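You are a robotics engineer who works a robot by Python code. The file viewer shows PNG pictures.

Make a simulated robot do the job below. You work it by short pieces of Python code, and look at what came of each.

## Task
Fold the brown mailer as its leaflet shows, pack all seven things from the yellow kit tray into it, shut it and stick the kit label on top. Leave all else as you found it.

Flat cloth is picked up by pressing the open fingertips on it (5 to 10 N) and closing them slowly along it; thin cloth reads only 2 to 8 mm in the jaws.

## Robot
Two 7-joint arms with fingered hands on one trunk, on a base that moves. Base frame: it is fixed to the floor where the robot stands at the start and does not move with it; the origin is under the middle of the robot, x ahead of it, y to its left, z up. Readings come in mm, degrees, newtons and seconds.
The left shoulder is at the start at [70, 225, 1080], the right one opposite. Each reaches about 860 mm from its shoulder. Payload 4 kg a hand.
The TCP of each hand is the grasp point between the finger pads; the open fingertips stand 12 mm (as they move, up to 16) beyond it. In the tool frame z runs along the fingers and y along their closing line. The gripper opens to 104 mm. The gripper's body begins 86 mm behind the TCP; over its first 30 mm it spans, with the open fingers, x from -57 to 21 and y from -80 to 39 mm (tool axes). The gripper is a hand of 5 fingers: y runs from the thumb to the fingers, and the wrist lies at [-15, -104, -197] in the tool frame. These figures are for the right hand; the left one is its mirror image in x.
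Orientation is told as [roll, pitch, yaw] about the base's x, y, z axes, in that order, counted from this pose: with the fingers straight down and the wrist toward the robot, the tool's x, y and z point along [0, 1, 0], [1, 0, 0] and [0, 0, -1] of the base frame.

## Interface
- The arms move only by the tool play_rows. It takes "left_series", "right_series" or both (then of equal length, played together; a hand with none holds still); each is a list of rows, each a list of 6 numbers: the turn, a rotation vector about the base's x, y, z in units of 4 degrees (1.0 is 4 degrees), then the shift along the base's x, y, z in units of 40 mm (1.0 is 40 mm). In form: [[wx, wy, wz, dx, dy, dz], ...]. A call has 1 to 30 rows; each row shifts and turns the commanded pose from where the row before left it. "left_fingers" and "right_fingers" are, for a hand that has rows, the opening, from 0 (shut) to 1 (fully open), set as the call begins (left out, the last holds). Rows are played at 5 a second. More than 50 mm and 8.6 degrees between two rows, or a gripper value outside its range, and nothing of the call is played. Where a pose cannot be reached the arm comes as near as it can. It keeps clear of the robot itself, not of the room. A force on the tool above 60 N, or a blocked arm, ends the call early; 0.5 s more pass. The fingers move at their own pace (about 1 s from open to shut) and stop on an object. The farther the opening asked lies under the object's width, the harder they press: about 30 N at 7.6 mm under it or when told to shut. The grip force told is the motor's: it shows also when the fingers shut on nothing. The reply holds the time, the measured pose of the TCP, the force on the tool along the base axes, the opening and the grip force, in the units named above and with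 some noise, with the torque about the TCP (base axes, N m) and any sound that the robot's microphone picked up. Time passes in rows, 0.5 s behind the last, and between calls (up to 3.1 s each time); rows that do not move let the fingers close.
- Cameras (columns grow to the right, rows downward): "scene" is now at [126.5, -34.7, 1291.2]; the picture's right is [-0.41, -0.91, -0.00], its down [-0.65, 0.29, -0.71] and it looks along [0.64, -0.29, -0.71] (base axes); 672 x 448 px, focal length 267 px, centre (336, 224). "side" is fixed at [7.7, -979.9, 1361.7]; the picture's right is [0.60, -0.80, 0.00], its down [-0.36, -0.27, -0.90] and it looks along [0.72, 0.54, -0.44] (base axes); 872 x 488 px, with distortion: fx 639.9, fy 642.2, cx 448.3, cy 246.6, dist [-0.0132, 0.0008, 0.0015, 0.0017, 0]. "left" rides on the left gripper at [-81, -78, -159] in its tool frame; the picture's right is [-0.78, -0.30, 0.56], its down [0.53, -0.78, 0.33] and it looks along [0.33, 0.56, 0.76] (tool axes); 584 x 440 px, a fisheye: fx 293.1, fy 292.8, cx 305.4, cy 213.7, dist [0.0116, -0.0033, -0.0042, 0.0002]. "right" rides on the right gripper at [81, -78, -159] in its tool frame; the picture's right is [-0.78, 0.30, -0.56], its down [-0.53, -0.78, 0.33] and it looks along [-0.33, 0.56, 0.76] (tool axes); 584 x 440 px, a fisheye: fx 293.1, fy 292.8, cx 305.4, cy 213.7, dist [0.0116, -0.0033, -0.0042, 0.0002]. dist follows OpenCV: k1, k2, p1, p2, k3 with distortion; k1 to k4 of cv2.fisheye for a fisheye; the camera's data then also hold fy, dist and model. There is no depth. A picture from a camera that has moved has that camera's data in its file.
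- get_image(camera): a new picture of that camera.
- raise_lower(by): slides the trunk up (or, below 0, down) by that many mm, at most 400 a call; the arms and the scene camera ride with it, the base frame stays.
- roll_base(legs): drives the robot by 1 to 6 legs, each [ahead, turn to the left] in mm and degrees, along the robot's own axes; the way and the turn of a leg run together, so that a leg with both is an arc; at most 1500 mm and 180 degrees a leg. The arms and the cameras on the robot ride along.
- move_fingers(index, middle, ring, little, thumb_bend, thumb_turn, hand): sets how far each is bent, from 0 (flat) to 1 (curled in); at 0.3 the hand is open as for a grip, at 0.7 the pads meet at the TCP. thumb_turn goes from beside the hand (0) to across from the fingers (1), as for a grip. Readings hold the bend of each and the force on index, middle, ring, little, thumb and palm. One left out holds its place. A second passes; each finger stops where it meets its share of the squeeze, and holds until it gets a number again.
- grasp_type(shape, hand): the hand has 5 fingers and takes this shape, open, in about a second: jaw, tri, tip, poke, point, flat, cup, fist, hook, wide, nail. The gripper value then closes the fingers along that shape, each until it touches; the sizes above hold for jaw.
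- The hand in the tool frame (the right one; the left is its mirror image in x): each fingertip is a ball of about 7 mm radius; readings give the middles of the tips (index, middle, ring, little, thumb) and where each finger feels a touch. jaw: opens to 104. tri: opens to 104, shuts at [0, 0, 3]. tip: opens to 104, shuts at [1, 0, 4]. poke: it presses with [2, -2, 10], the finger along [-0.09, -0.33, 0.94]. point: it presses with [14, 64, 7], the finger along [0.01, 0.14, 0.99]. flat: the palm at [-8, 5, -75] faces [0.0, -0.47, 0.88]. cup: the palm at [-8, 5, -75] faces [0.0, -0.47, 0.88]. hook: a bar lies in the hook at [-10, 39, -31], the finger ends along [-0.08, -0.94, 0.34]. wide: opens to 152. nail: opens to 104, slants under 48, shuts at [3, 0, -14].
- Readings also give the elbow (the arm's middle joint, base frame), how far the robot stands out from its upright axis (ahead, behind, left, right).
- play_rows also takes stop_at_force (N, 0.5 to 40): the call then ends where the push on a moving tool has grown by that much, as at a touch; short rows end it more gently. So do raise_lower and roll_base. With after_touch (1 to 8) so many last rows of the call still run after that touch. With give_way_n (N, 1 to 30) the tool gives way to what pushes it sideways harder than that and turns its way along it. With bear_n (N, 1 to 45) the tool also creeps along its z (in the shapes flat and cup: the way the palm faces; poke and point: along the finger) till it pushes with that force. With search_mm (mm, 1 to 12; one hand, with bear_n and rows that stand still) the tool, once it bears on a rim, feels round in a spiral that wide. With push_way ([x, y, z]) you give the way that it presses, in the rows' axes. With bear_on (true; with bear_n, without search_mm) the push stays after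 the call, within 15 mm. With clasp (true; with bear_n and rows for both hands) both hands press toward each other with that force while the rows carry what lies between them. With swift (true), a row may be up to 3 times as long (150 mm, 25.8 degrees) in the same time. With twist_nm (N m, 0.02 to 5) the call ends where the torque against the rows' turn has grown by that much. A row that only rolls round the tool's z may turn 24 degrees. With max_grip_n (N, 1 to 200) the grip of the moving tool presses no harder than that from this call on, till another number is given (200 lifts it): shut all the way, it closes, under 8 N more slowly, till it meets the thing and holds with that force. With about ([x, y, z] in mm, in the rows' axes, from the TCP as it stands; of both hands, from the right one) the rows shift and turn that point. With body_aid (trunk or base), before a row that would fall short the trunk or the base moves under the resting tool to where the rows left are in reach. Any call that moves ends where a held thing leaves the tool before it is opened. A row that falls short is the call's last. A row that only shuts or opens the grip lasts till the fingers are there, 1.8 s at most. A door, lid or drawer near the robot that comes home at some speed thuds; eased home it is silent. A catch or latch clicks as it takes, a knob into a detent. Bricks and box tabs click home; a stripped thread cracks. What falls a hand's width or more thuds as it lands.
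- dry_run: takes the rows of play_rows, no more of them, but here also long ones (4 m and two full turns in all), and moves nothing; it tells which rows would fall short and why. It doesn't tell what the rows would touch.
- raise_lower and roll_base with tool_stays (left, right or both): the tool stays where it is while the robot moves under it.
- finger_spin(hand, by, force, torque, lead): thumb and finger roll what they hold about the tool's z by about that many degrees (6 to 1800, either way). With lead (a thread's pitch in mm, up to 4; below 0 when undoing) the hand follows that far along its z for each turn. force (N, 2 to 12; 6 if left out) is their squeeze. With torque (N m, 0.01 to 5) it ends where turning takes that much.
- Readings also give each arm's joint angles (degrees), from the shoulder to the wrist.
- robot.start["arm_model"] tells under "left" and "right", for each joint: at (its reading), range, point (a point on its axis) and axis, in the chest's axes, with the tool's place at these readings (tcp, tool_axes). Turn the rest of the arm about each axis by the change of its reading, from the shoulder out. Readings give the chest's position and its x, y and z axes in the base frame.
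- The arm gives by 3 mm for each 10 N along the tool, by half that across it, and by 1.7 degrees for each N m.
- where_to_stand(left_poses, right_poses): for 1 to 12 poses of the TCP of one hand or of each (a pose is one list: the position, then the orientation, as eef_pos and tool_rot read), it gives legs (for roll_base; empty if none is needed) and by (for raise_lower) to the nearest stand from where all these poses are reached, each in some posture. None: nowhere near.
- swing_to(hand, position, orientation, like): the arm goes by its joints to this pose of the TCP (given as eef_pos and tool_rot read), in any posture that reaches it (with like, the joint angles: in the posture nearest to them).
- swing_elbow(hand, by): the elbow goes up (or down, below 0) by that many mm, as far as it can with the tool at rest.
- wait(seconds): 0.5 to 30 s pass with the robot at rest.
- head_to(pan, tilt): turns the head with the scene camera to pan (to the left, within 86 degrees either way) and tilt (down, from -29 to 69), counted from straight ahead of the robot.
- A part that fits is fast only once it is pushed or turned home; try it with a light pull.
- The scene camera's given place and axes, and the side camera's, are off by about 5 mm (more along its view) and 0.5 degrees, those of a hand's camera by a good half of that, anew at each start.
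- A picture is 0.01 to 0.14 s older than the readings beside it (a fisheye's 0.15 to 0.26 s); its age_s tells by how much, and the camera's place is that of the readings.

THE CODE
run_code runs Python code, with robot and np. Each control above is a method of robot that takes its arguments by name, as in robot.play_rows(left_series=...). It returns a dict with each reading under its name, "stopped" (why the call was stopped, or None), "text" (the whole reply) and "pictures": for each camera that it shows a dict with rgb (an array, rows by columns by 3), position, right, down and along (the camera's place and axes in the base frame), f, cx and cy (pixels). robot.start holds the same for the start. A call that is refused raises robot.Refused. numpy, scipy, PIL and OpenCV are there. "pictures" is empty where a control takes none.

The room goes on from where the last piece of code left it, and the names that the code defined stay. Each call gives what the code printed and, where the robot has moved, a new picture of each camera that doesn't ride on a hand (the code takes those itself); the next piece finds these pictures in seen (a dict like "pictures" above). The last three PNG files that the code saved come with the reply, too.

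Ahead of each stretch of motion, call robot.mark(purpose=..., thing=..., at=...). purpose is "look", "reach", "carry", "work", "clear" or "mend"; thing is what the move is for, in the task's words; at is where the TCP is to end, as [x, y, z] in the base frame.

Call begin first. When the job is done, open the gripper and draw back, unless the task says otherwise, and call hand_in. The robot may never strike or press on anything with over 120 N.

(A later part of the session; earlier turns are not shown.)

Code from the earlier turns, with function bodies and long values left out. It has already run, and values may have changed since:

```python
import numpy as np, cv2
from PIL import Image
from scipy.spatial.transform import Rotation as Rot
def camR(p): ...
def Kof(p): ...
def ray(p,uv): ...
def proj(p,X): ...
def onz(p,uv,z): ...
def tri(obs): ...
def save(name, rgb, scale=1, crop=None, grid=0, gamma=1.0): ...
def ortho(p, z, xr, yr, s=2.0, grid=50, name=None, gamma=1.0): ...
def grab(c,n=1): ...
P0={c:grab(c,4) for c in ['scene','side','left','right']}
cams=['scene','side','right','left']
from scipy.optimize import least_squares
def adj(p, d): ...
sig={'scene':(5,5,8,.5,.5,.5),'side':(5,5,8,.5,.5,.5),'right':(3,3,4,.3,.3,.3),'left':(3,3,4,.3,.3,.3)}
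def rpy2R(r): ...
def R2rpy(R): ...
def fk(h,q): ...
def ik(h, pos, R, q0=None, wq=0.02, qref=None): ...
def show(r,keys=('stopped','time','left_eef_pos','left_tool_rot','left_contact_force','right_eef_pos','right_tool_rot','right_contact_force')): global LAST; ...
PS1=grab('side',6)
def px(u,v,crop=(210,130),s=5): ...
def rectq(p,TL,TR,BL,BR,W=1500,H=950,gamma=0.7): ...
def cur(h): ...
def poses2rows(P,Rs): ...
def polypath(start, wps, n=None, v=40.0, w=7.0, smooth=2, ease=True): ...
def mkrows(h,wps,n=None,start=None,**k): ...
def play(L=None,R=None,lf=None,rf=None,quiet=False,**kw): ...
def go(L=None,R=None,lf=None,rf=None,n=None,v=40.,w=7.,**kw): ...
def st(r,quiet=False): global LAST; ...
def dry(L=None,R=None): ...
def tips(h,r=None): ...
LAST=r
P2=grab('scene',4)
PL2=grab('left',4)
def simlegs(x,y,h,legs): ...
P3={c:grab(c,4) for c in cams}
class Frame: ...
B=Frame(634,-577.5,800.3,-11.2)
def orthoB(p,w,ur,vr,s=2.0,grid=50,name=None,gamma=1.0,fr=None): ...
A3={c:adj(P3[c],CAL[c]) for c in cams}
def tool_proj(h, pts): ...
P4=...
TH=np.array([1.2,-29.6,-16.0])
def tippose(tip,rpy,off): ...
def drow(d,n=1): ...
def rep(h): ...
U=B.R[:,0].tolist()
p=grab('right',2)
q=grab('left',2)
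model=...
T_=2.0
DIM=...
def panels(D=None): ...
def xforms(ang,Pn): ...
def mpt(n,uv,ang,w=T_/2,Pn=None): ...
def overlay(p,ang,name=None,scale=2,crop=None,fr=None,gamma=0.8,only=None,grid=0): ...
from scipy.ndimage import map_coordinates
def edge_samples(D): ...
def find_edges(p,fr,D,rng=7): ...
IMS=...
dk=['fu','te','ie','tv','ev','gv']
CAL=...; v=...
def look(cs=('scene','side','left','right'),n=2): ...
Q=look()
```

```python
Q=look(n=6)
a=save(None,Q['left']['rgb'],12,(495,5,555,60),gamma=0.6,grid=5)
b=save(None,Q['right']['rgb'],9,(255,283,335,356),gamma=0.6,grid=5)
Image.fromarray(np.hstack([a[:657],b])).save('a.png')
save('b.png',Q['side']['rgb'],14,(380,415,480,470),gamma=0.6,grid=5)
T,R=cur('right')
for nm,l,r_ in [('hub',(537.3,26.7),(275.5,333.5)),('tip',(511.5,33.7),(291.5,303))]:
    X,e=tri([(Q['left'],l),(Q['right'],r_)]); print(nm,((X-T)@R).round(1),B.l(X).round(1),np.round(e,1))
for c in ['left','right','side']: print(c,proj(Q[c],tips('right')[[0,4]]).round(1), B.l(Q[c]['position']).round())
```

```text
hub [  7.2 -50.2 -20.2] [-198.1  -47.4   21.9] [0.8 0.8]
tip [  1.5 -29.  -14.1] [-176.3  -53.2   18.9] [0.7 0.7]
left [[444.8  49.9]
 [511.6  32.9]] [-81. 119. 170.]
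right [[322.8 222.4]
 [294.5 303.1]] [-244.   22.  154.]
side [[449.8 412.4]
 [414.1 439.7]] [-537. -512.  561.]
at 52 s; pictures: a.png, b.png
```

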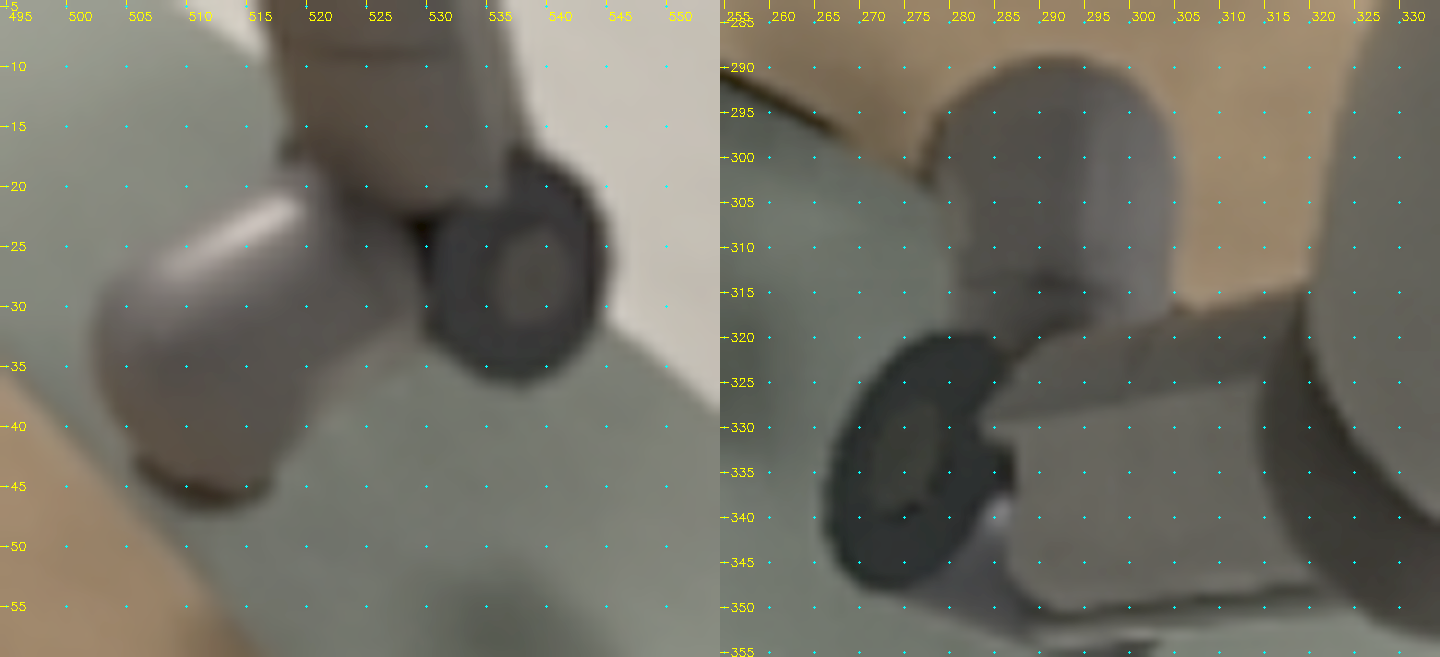

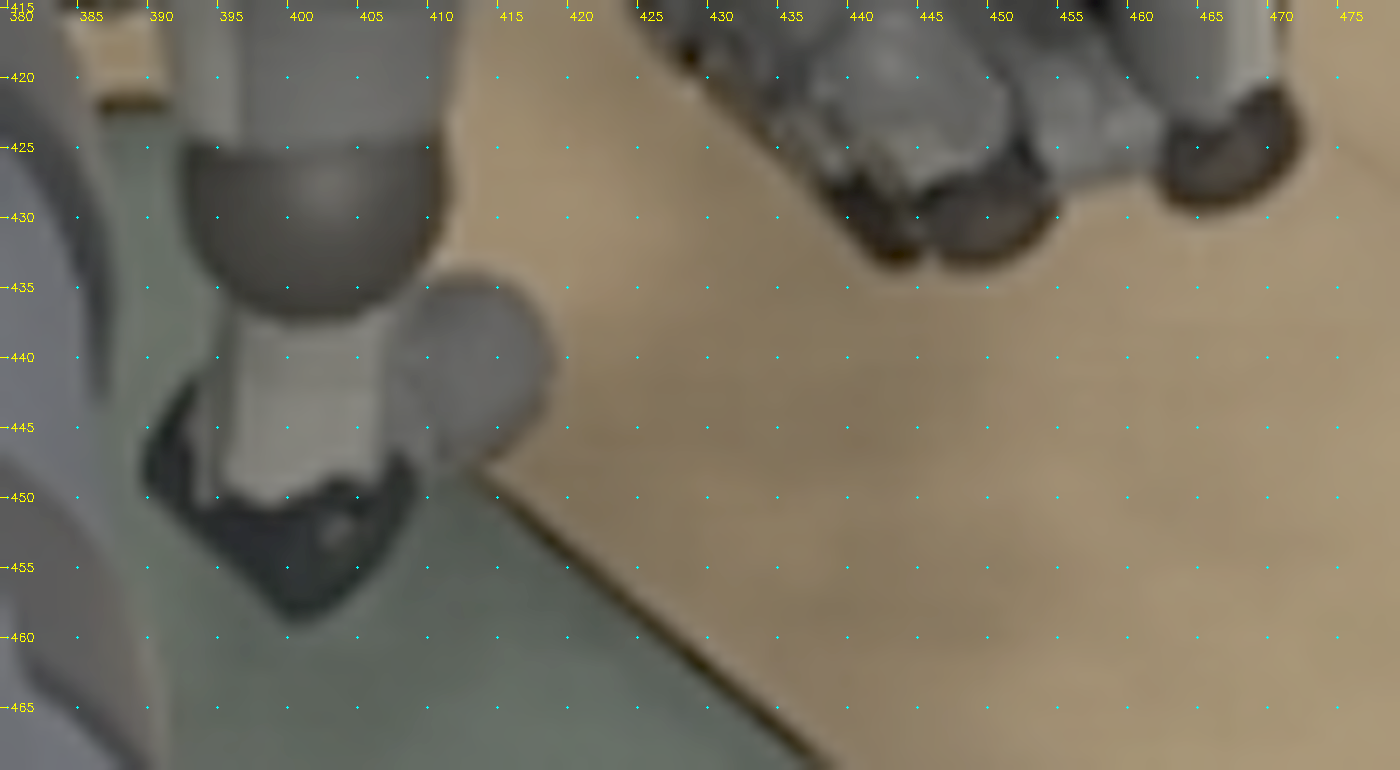

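```python
robot.mark(purpose='mend',thing="mailer's front wall (catch its edge)",at=tippose([-178,-55,9],[0,6,0],TH)[0].round().tolist())
st(robot.move_fingers(index=0.92,hand='right'),True); print(LAST['right_fingertips'],LAST['right_bend'])
TH=np.array(LAST['right_fingertips'][4])
go(R=[tippose([-186,-55,15],[0,6,0],TH)],v=20,quiet=True); rep('right')
play(R=drow([0,0,-2],6),stop_at_force=2,quiet=True); rep('right')
play(R=drow([0,0,0],3),bear_n=3,push_way=[0,0,-1],quiet=True); rep('right'); print(LAST['right_touch'])
```

```text
>> left_touch: [-, [7.2, 61.9, 10.8], -, -, [-4.1, -62.0, 7.8]]
[[5.5, -4.1, -32.7], [-9.0, -3.8, -47.2], [-24.5, -7.2, -54.9], [-35.3, -8.0, -61.6], [0.8, -29.0, -15.0]] [0.85, 0.93, 0.95, 0.96, 0.41, 1.0]
   >> left_touch: [-, [8.5, 61.8, 11.4], -, -, [-3.5, -60.8, 7.6]]
   >> right joints allow a turn about the tool's z of: [60.0, -260.0]
right tips(B) [[-170.2, -52.0, 42.1], [-158.4, -65.7, 45.1], [-187.0, -56.0, 15.9]] F(B) [-0.   0.1 -0.3]
   >> left_touch: [-, [8.2, 61.8, 10.5], -, -, [-4.3, -61.0, 8.9]]
   >> right joints allow a turn about the tool's z of: [60.0, -260.0]
   >> stopped in row 4 (right hand): the force on the tool changed by as much as was asked; the commanded pose now lies on the row's line, as far along as the tool got
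right tips(B) [[-169.7, -52.2, 34.6], [-158.0, -65.9, 37.6], [-186.6, -56.2, 8.4]] F(B) [ 0.7  0.7 -0.4]
   >> left_touch: [-, [7.9, 62.1, 12.2], -, -, [-4.7, -62.1, 7.4]]
   >> right_touch: [-, -, -, -, [-2.7, -24.4, -6.9]]
   >> right joints allow a turn about the tool's z of: [60.0, -260.0]
right tips(B) [[-169.7, -52.0, 34.4], [-157.9, -65.7, 37.4], [-186.5, -56.0, 8.2]] F(B) [-0.4  0.8  2.6]
[None, None, None, None, [-2.7, -24.4, -6.9]]
at 57 s; pictures: scene, side
```

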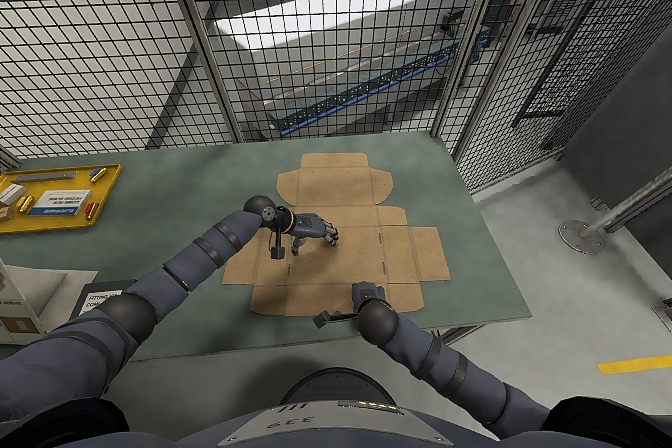

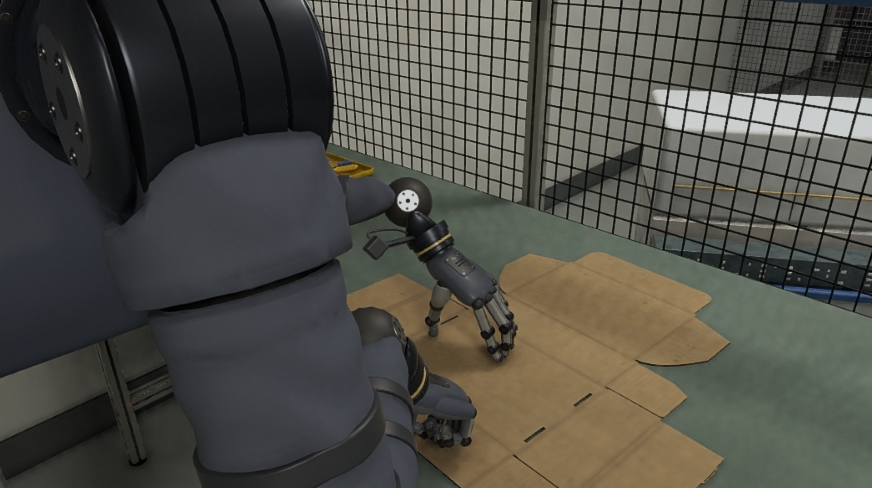

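```python
play(R=drow([2,0,0],7),stop_at_force=5,quiet=True); rep('right'); print(LAST['right_touch'],LAST['stopped'])
play(R=drow([0,0,0],3),bear_n=3,push_way=U,quiet=True); rep('right'); print(LAST['right_touch'],LAST['right_finger forces'])
Q=look(('left','right'),2)
a=save(None,Q['left']['rgb'],8,(470,0,584,110),gamma=0.6,grid=10)
Image.fromarray(a).save('a.png')
overlay(Q['right'],{},'b.png',3,(0,20,400,400))
```

```text
>> left_touch: [-, [8.1, 61.5, 10.9], -, -, [-1.6, -59.4, 8.9]]
   >> right_touch: [-, -, -, -, [-0.1, -24.2, -8.5]]
   >> right joints allow a turn about the tool's z of: [60.0, -260.0]
   >> stopped in row 7 (right hand): the force on the tool changed by as much as was asked; the commanded pose now lies on the row's line, as far along as the tool got
right tips(B) [[-160.5, -51.8, 34.7], [-148.8, -65.4, 37.7], [-178.5, -55.3, 9.1]] F(B) [-1.1  0.2  2. ]
[None, None, None, None, [-0.1, -24.2, -8.5]] stopped in row 7 (right hand): the force on the tool changed by as much as was asked; the commanded pose now lies on the row's line, as far along as the tool got
   >> left_touch: [-, [7.6, 62.0, 11.6], -, -, [-2.4, -61.4, 8.9]]
   >> right_touch: [-, -, -, -, [1.7, -24.7, -9.1]]
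   >> right joints allow a turn about the tool's z of: [60.0, -260.0]
right tips(B) [[-160.2, -51.8, 34.7], [-148.4, -65.5, 37.7], [-178.2, -55.4, 9.1]] F(B) [-2.4 -0.2  2.9]
[None, None, None, None, [1.7, -24.7, -9.1]] [0.1, 0.0, 0.0, 0.0, 3.9, 0.0]
at 64 s; pictures: scene, side, a.png, b.png
```

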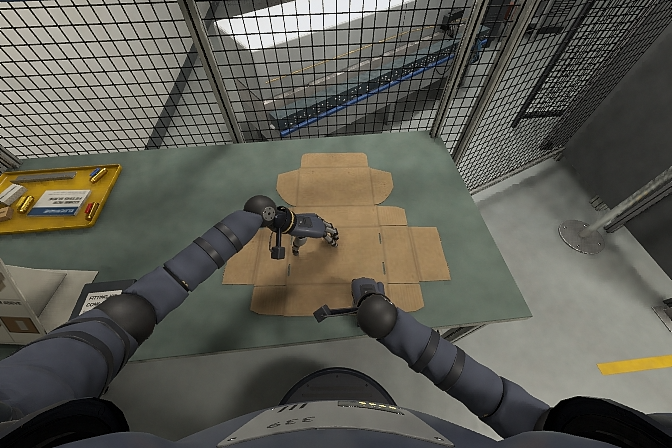

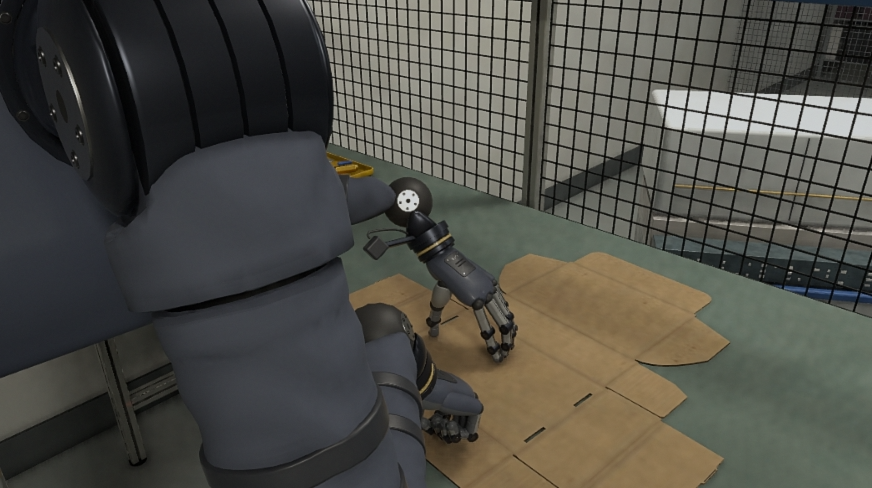

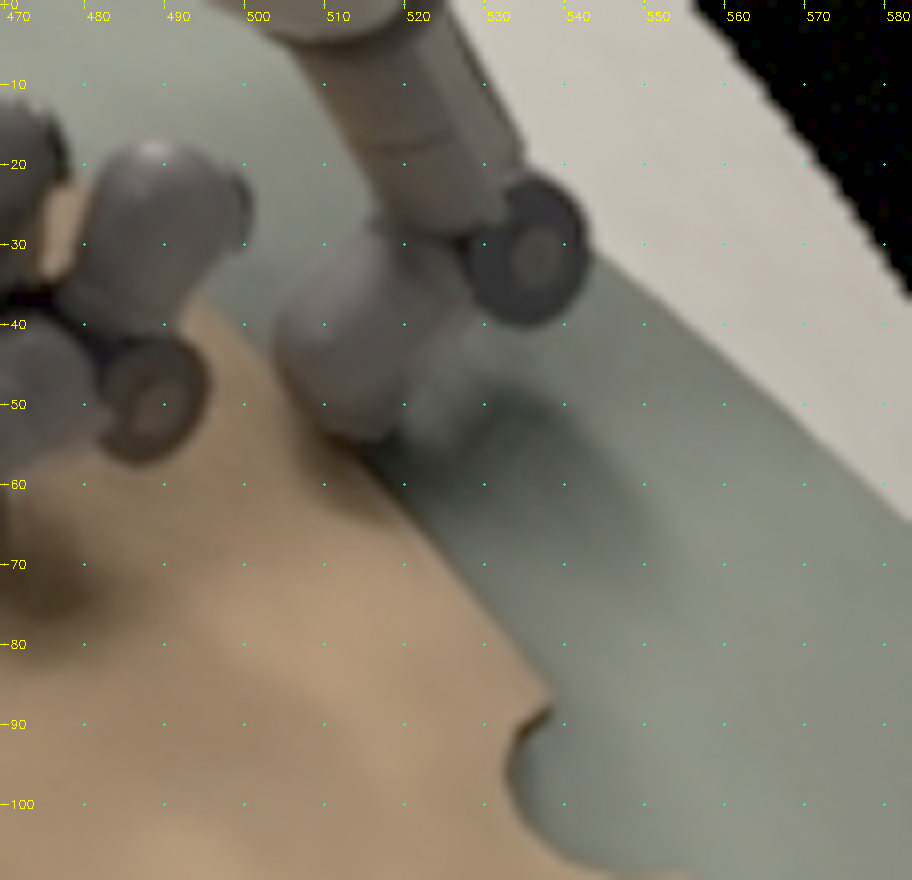

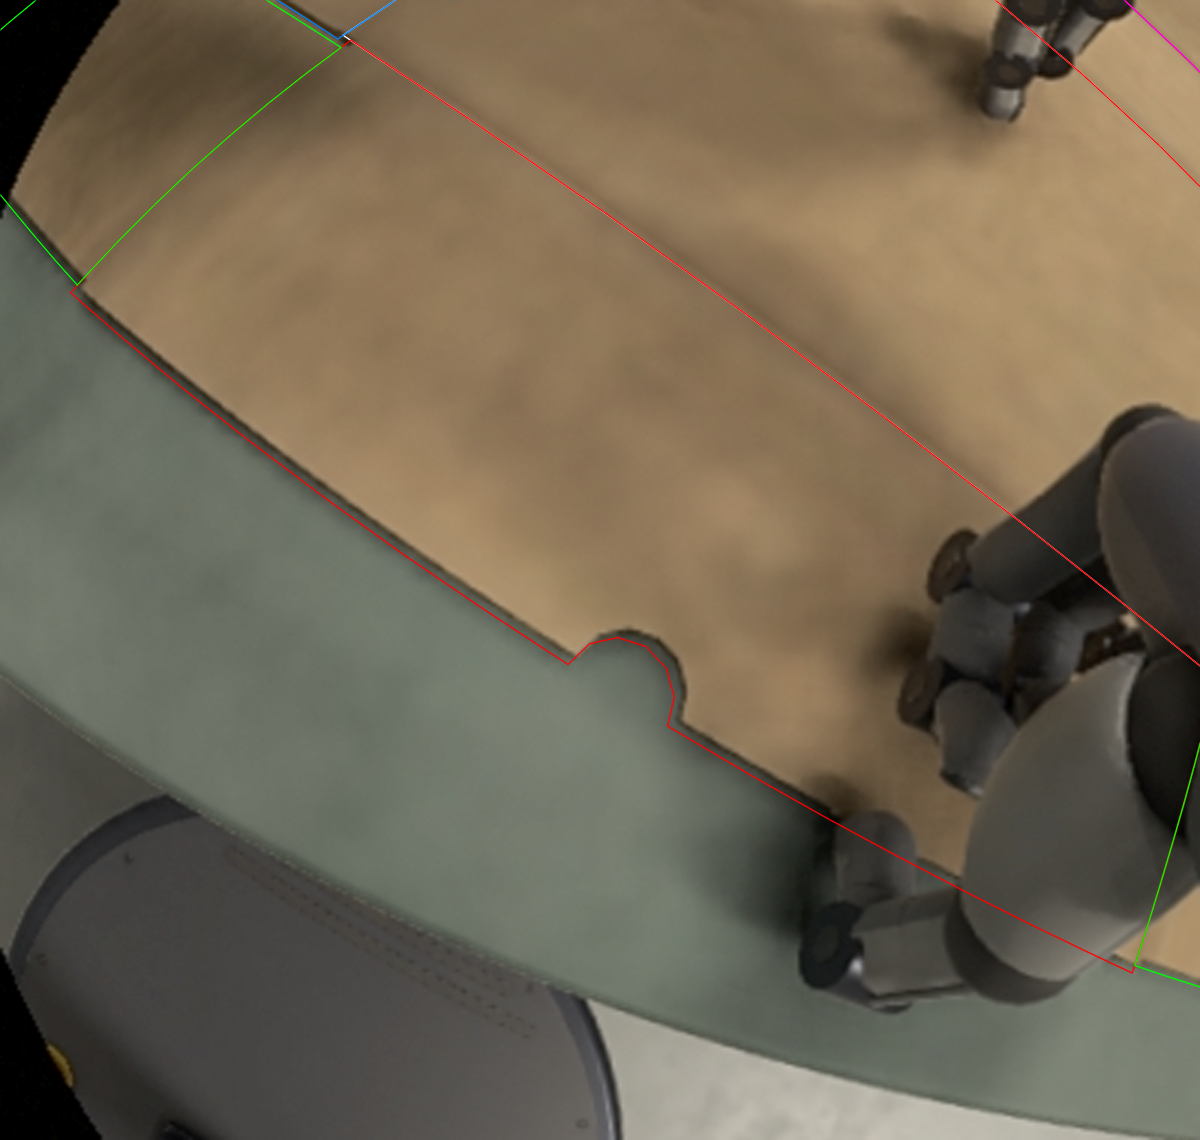

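```python
robot.mark(purpose='work',thing="mailer's front wall (fold up)",at=tippose([-100,-55,92],[0,6,0],TH)[0].round().tolist())
play(R=drow([0,0,1],6)+drow([0,0,0],1),bear_n=5,push_way=U,quiet=True); rep('right'); print(LAST['right_touch'] if 'right_touch' in LAST else None,LAST['right_finger forces'])
Q=look(('left','right'),2)
a=save(None,Q['left']['rgb'],8,(470,0,584,110),gamma=0.6,grid=10)
Image.fromarray(a).save('a.png')
overlay(Q['right'],{},'b.png',3,(0,20,400,400))
```

```text
>> left_touch: [-, [8.2, 62.2, 11.8], -, -, [-4.1, -61.6, 9.3]]
   >> right_touch: [-, -, -, -, [-1.1, -26.7, -5.9]]
   >> right joints allow a turn about the tool's z of: [60.0, -260.0]
right tips(B) [[-157.6, -52.6, 39.9], [-145.8, -66.2, 42.9], [-176.4, -55.3, 12.6]] F(B) [-5.7  0.4 -0.5]
[None, None, None, None, [-1.1, -26.7, -5.9]] [0.0, 0.0, 0.0, 0.0, 4.2, 0.0]
at 67 s; pictures: scene, side, a.png, b.png
```

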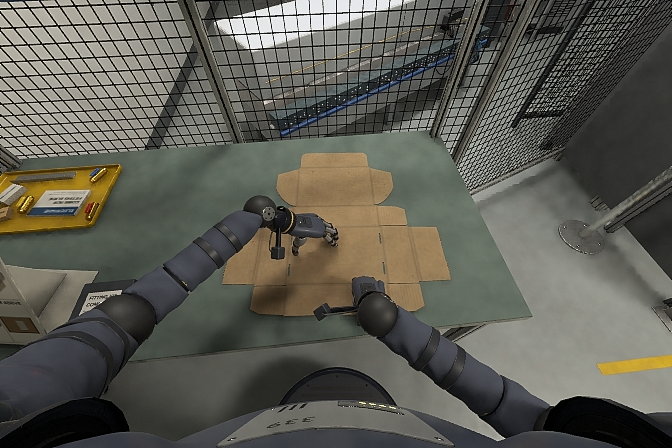

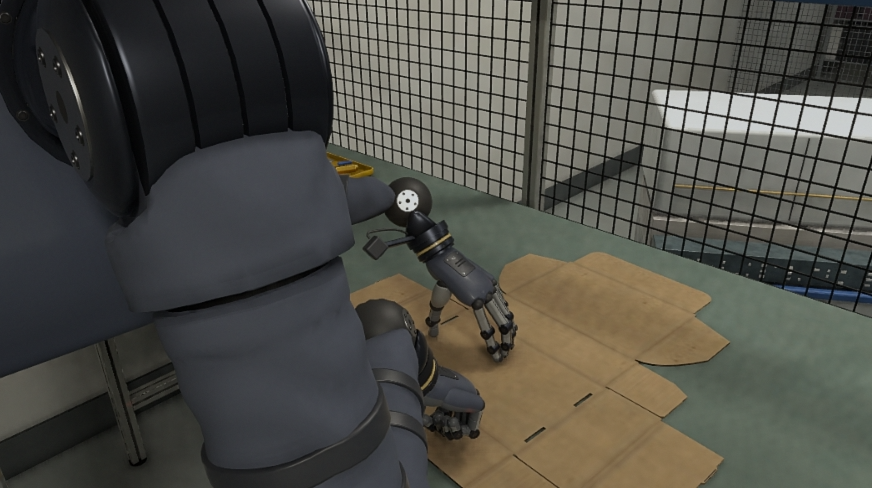

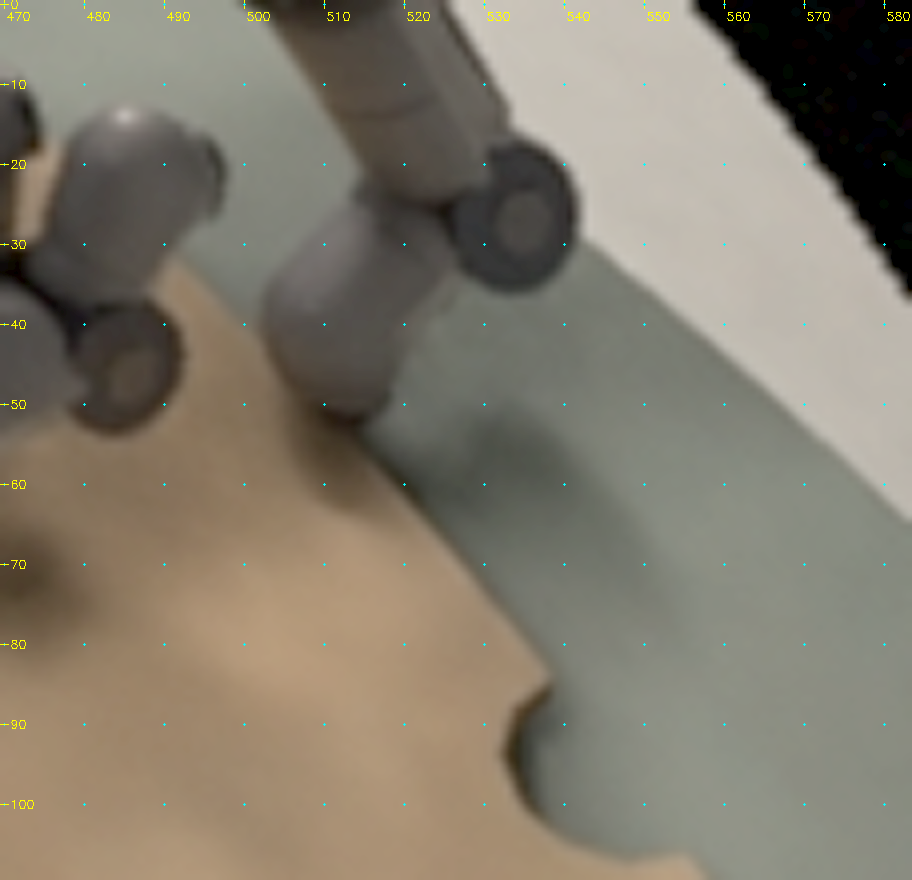

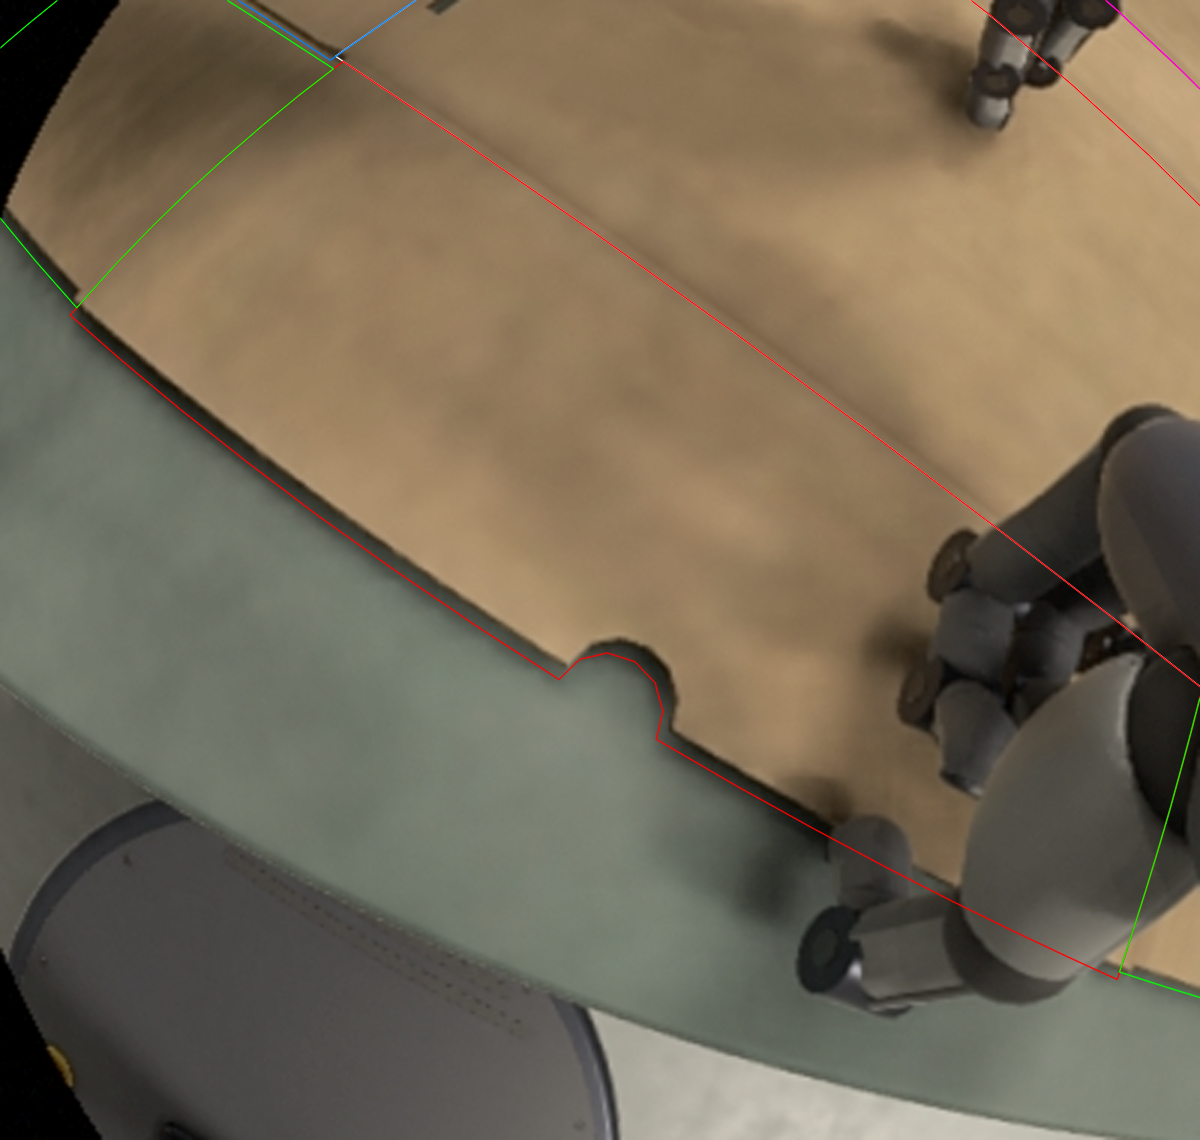

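```python
def arcrows(od,rad,a0,a1,n,rad1=None):
    # point on a panel that points along od (2D, box frame) when flat; angles in deg
    a=np.radians(np.linspace(a0,a1,n+1)); rr=np.linspace(rad,rad if rad1 is None else rad1,n+1)
    Pp=np.c_[od[0]*rr*np.cos(a),od[1]*rr*np.cos(a),rr*np.sin(a)]
    return [[0,0,0]+[float(x) for x in B.R@d/40] for d in np.diff(Pp,axis=0)]
def inward(od,a): a=np.radians(a); return [float(x) for x in B.R@np.array([-od[0]*np.cos(a),-od[1]*np.cos(a),-np.sin(a)])]
def tch(h): return LAST.get(h+'_touch')
play(R=arcrows((-1,0),83.5,2.5,20,12),bear_n=6,push_way=inward((-1,0),11),quiet=True); rep('right'); print(tch('right'),LAST['right_finger forces'])
Q=look(('left','right'),2)
a=save(None,Q['left']['rgb'],6,(430,0,584,140),gamma=0.6,grid=10)
Image.fromarray(a).save('a.png')
overlay(Q['right'],{'front':20},'b.png',3,(0,20,400,400))
```

```text
>> left_touch: [-, [7.9, 62.6, 11.3], -, -, [-4.5, -59.7, 9.0]]
   >> right joints allow a turn about the tool's z of: [60.0, -250.0]
right tips(B) [[-135.9, -52.2, 62.2], [-124.1, -65.8, 65.2], [-154.1, -56.4, 35.5]] F(B) [-0.2  0.2 -0.4]
None [0.0, 0.0, 0.0, 0.0, 0.0, 0.0]
at 73 s; pictures: scene, side, a.png, b.png
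```

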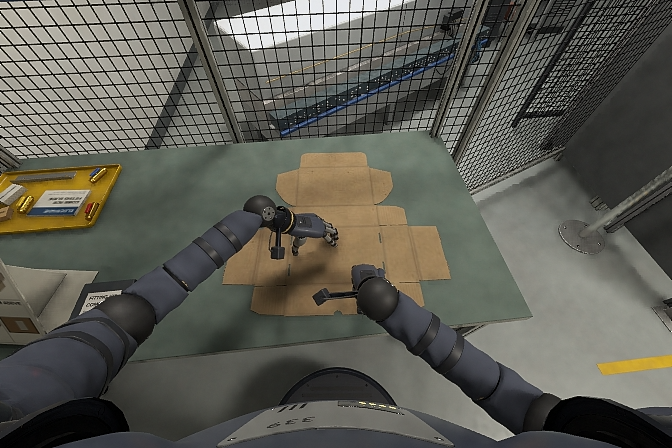

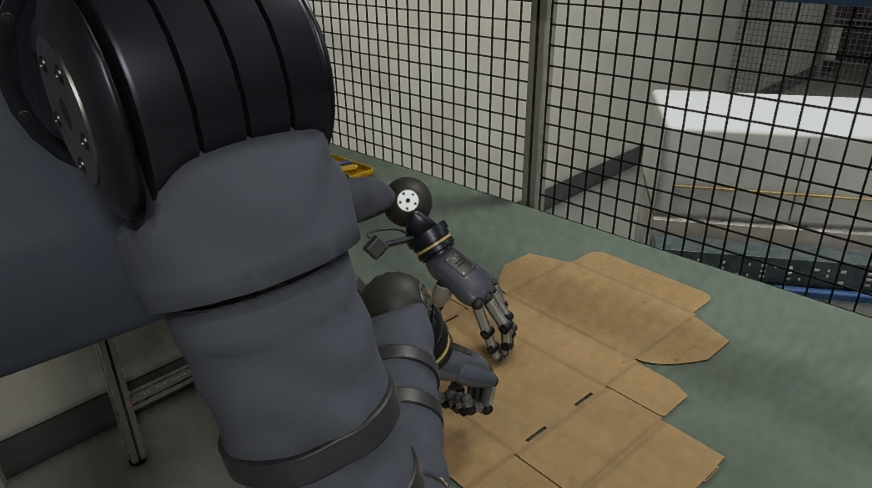

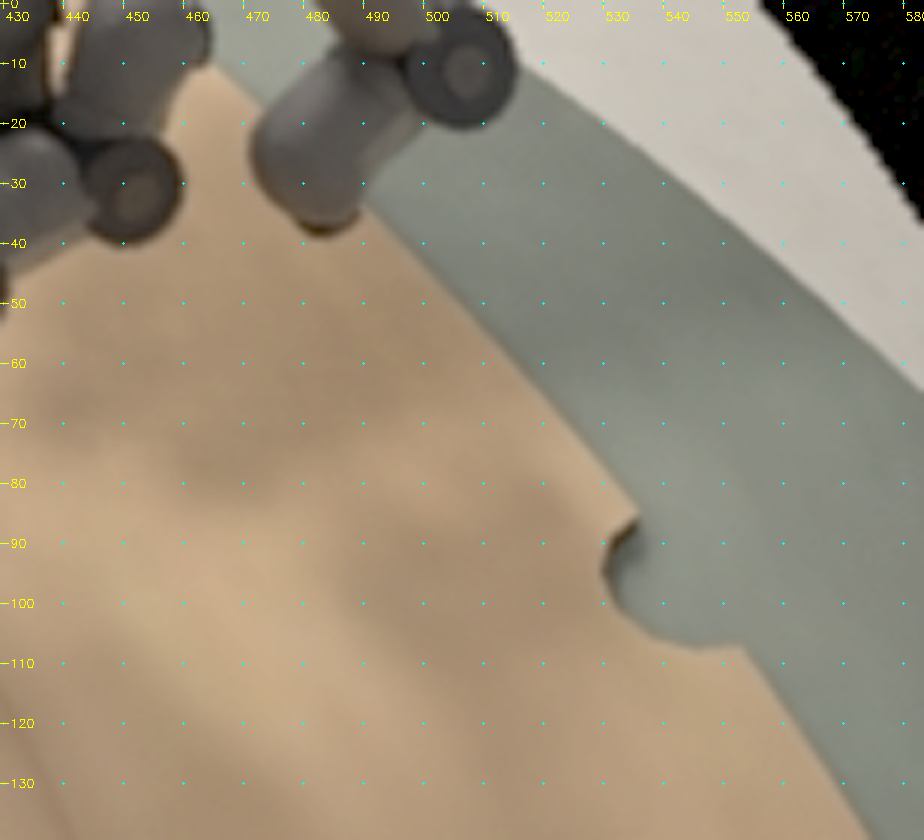

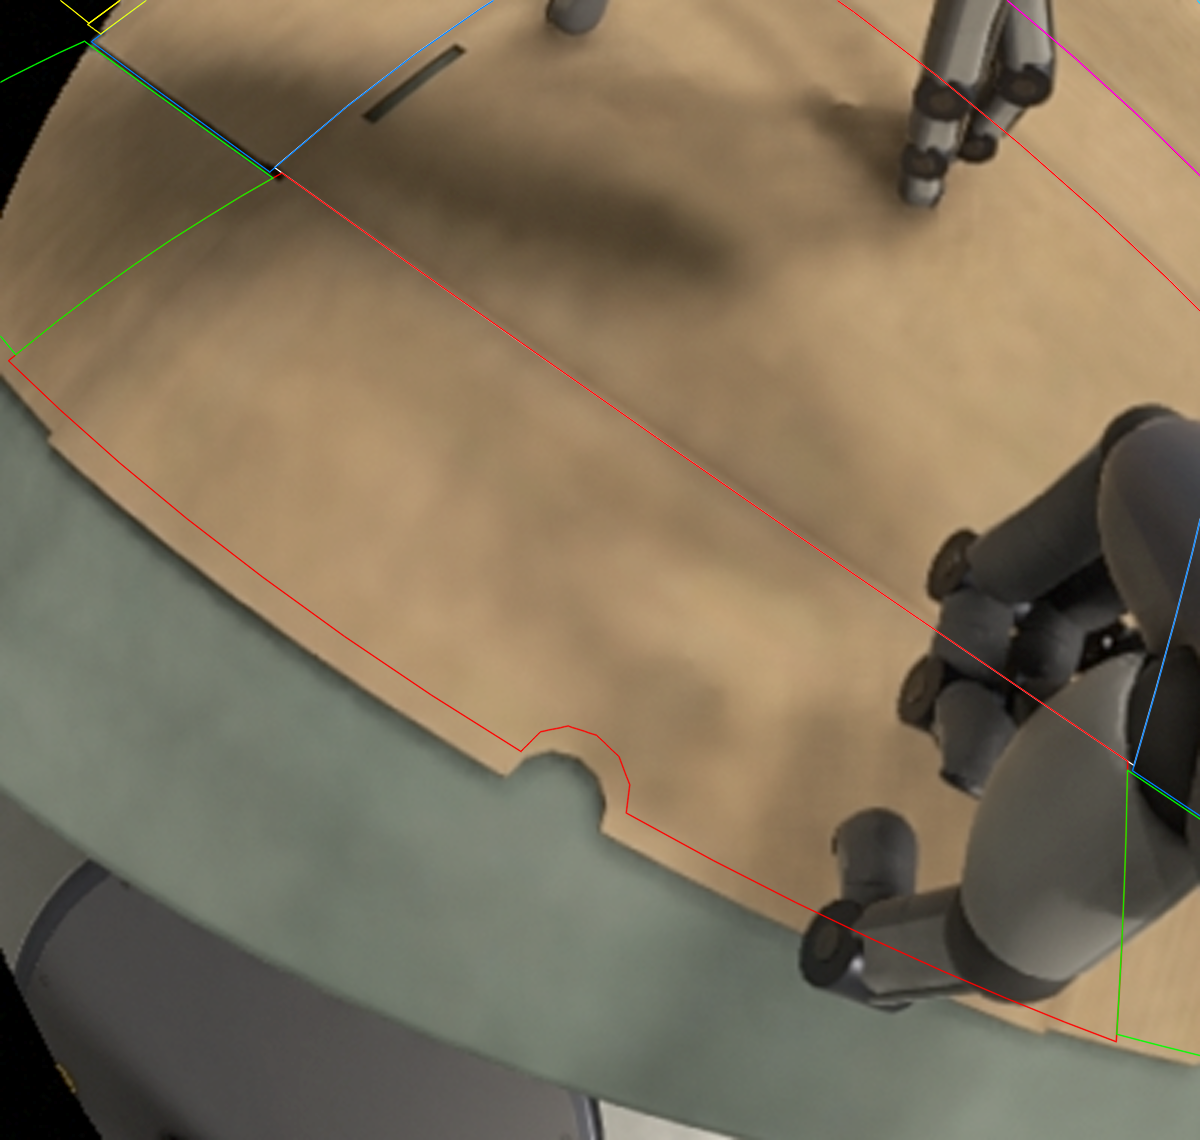

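```python
fitter = r'''
def samples3(names=None,flags=(1,),per=12.):
    S=[]
    for n,(par,hp,od,poly,fl) in panels().items():
        if names and n not in names: continue
        poly=np.array(poly,float); c=poly.mean(0)
        for i,f in enumerate(fl):
            if f not in flags: continue
            a,b=poly[i],poly[(i+1)%len(poly)]; Ln=np.linalg.norm(b-a); t=(b-a)/Ln; nrm=np.array([t[1],-t[0]])
            if nrm@((a+b)/2-c)<0: nrm=-nrm
            for s_ in np.linspace(0.12,0.88,max(2,int(Ln/per))): S.append((n,a+(b-a)*s_,nrm,t))
    return S
def edgefit(Q,ang,free,fr=None,names=None,rng=5,fitpose=True,iters=3,verbose=True):
    fr=fr or B; fr=Frame(*fr.o,fr.yaw); ang=dict(ang); Pn=panels(); S=samples3(names)
    def pts(fr,ang,idx,off=0,tan=0):
        Tm=xforms(ang,Pn)
        return fr.w(np.array([Tm[S[i][0]][:3,:3]@np.r_[S[i][1]+off*S[i][2]+tan*S[i][3],T_]+Tm[S[i][0]][:3,3] for i in idx]))
    for it in range(iters):
        obs=[]; al=range(len(S)); X=pts(fr,ang,al); Xo=pts(fr,ang,al,off=1); Xt=pts(fr,ang,al,tan=1)
        for c,p in Q.items():
            img=p['rgb'].astype(float); uv=proj(p,X); tt=proj(p,Xt)-uv; oo=proj(p,Xo)-uv
            nn=np.c_[tt[:,1],-tt[:,0]]; nn/=np.linalg.norm(nn,axis=1,keepdims=True); nn*=np.sign((nn*oo).sum(1))[:,None]
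            idx=[];tg=[];nv=[]; ts=np.arange(-rng-2,rng+2.01,.25)
            for i in al:
                if (X[i]-p['position'])@p['along']<10: continue
                L=uv[i]+ts[:,None]*nn[i]
                if L.min()<2 or L[:,0].max()>img.shape[1]-2 or L[:,1].max()>img.shape[0]-2: continue
                cc=np.stack([map_coordinates(img[...,k],[L[:,1],L[:,0]],order=1) for k in range(3)],1)
                a=cc[:6].mean(0); b=cc[-6:].mean(0)
                if not(a[0]>a[1]*1.12 and a[1]>a[2]*1.15 and b[1]>b[0]*1.02 and b[1]>b[2]*1.0 and b[1]>40): continue
                f=cc[:,0]-cc[:,2]; th=(f[:6].mean()+min(f[-6:].mean(),0))/2; k=np.argmax(f<th)
                if k<4: continue
                w=(f[k-1]-th)/(f[k-1]-f[k]); idx.append(i); tg.append(L[k-1]*(1-w)+L[k]*w); nv.append(nn[i])
            if idx: obs.append((p,idx,np.array(tg),np.array(nv)))
        def res(v):
            f2=Frame(v[0],v[1],fr.o[2],v[2]) if fitpose else fr; a2=dict(ang); a2.update(zip(free,v[3:]))
            return np.concatenate([((proj(p,pts(f2,a2,idx))-tg)*nv).sum(1) for p,idx,tg,nv in obs]+[0.01*(v-v0)])
        v0=np.r_[fr.o[:2],fr.yaw,[ang.get(k,0) for k in free]]
        s=least_squares(lambda d:res(v0+d),np.zeros(len(v0)),loss='soft_l1',f_scale=0.5); v=v0+s.x
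        if fitpose: fr=Frame(v[0],v[1],fr.o[2],v[2])
        ang.update(zip(free,v[3:]))
    if verbose: print('pose',v[:3].round(1),{k:round(ang[k],1) for k in free},'n',[len(o[1]) for o in obs],'rms',np.sqrt(np.mean(s.fun**2)).round(2))
    return fr,ang
'''
exec(fitter); open('fitter.py','w').write(fitter)
Q=look(n=3)
fr,ang=edgefit(Q,{},['front'])
for c in Q: edgefit({c:Q[c]},{},['front'],fr=fr)
edgefit({'left':adj(P4['left'],CAL['left']),'right':adj(P4['right'],CAL['right']),'side':adj(P4['side'],CAL['side'])},{},['front'])
overlay(Q['right'],{},'b.png',3,(0,20,400,400),fr=fr); overlay(Q['left'],{},'a.png',3,(220,0,584,400),fr=fr)
```

```text
pose [ 635.3 -579.3  -10.6] {'front': np.float64(-0.6)} n [109, 62, 49, 53] rms 0.32
pose [ 635.2 -579.5  -10.5] {'front': np.float64(0.8)} n [109] rms 0.22
pose [ 635.4 -579.2  -10.6] {'front': np.float64(0.0)} n [62] rms 0.15
pose [ 636.6 -579.1  -10.7] {'front': np.float64(0.9)} n [49] rms 0.13
pose [ 635.  -579.5  -10.7] {'front': np.float64(0.5)} n [53] rms 0.38
pose [ 634.3 -579.   -10.9] {'front': np.float64(-1.5)} n [55, 78, 82] rms 0.6
at 78 s; pictures: b.png, a.png
```

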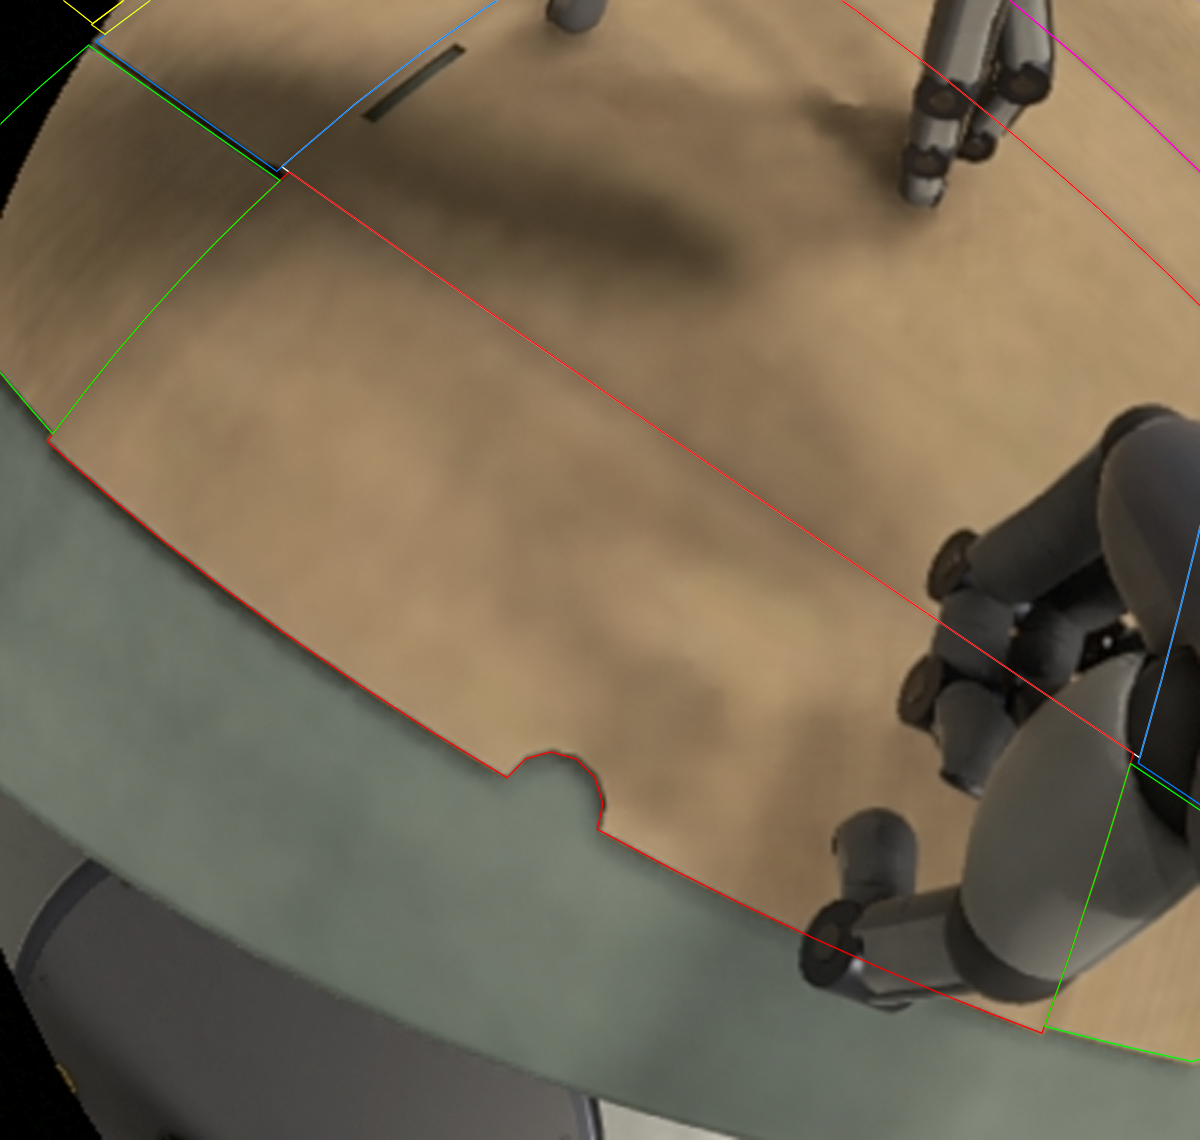

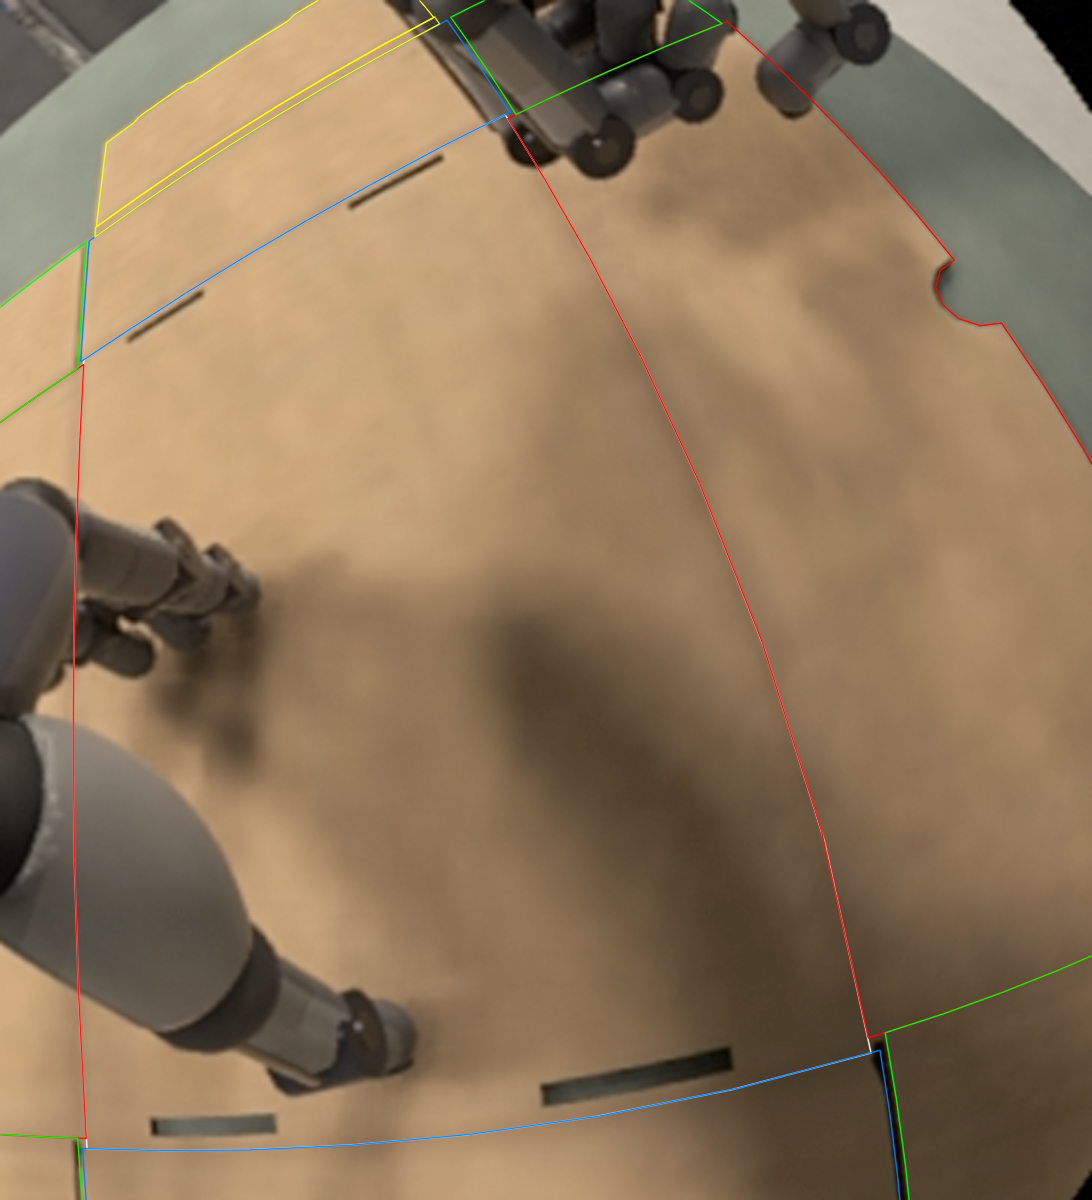

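```python
B.set(635.4,-579.3,800,-10.6)
orthoB(Q['right'],0,(-280,-80),(-250,150),s=3,grid=20,name='a.png')
orthoB(A3['scene'],0,(-320,560),(-520,480),s=1.2,grid=100,name='b.png')
```

```text
at 78 s; pictures: a.png, b.png
```

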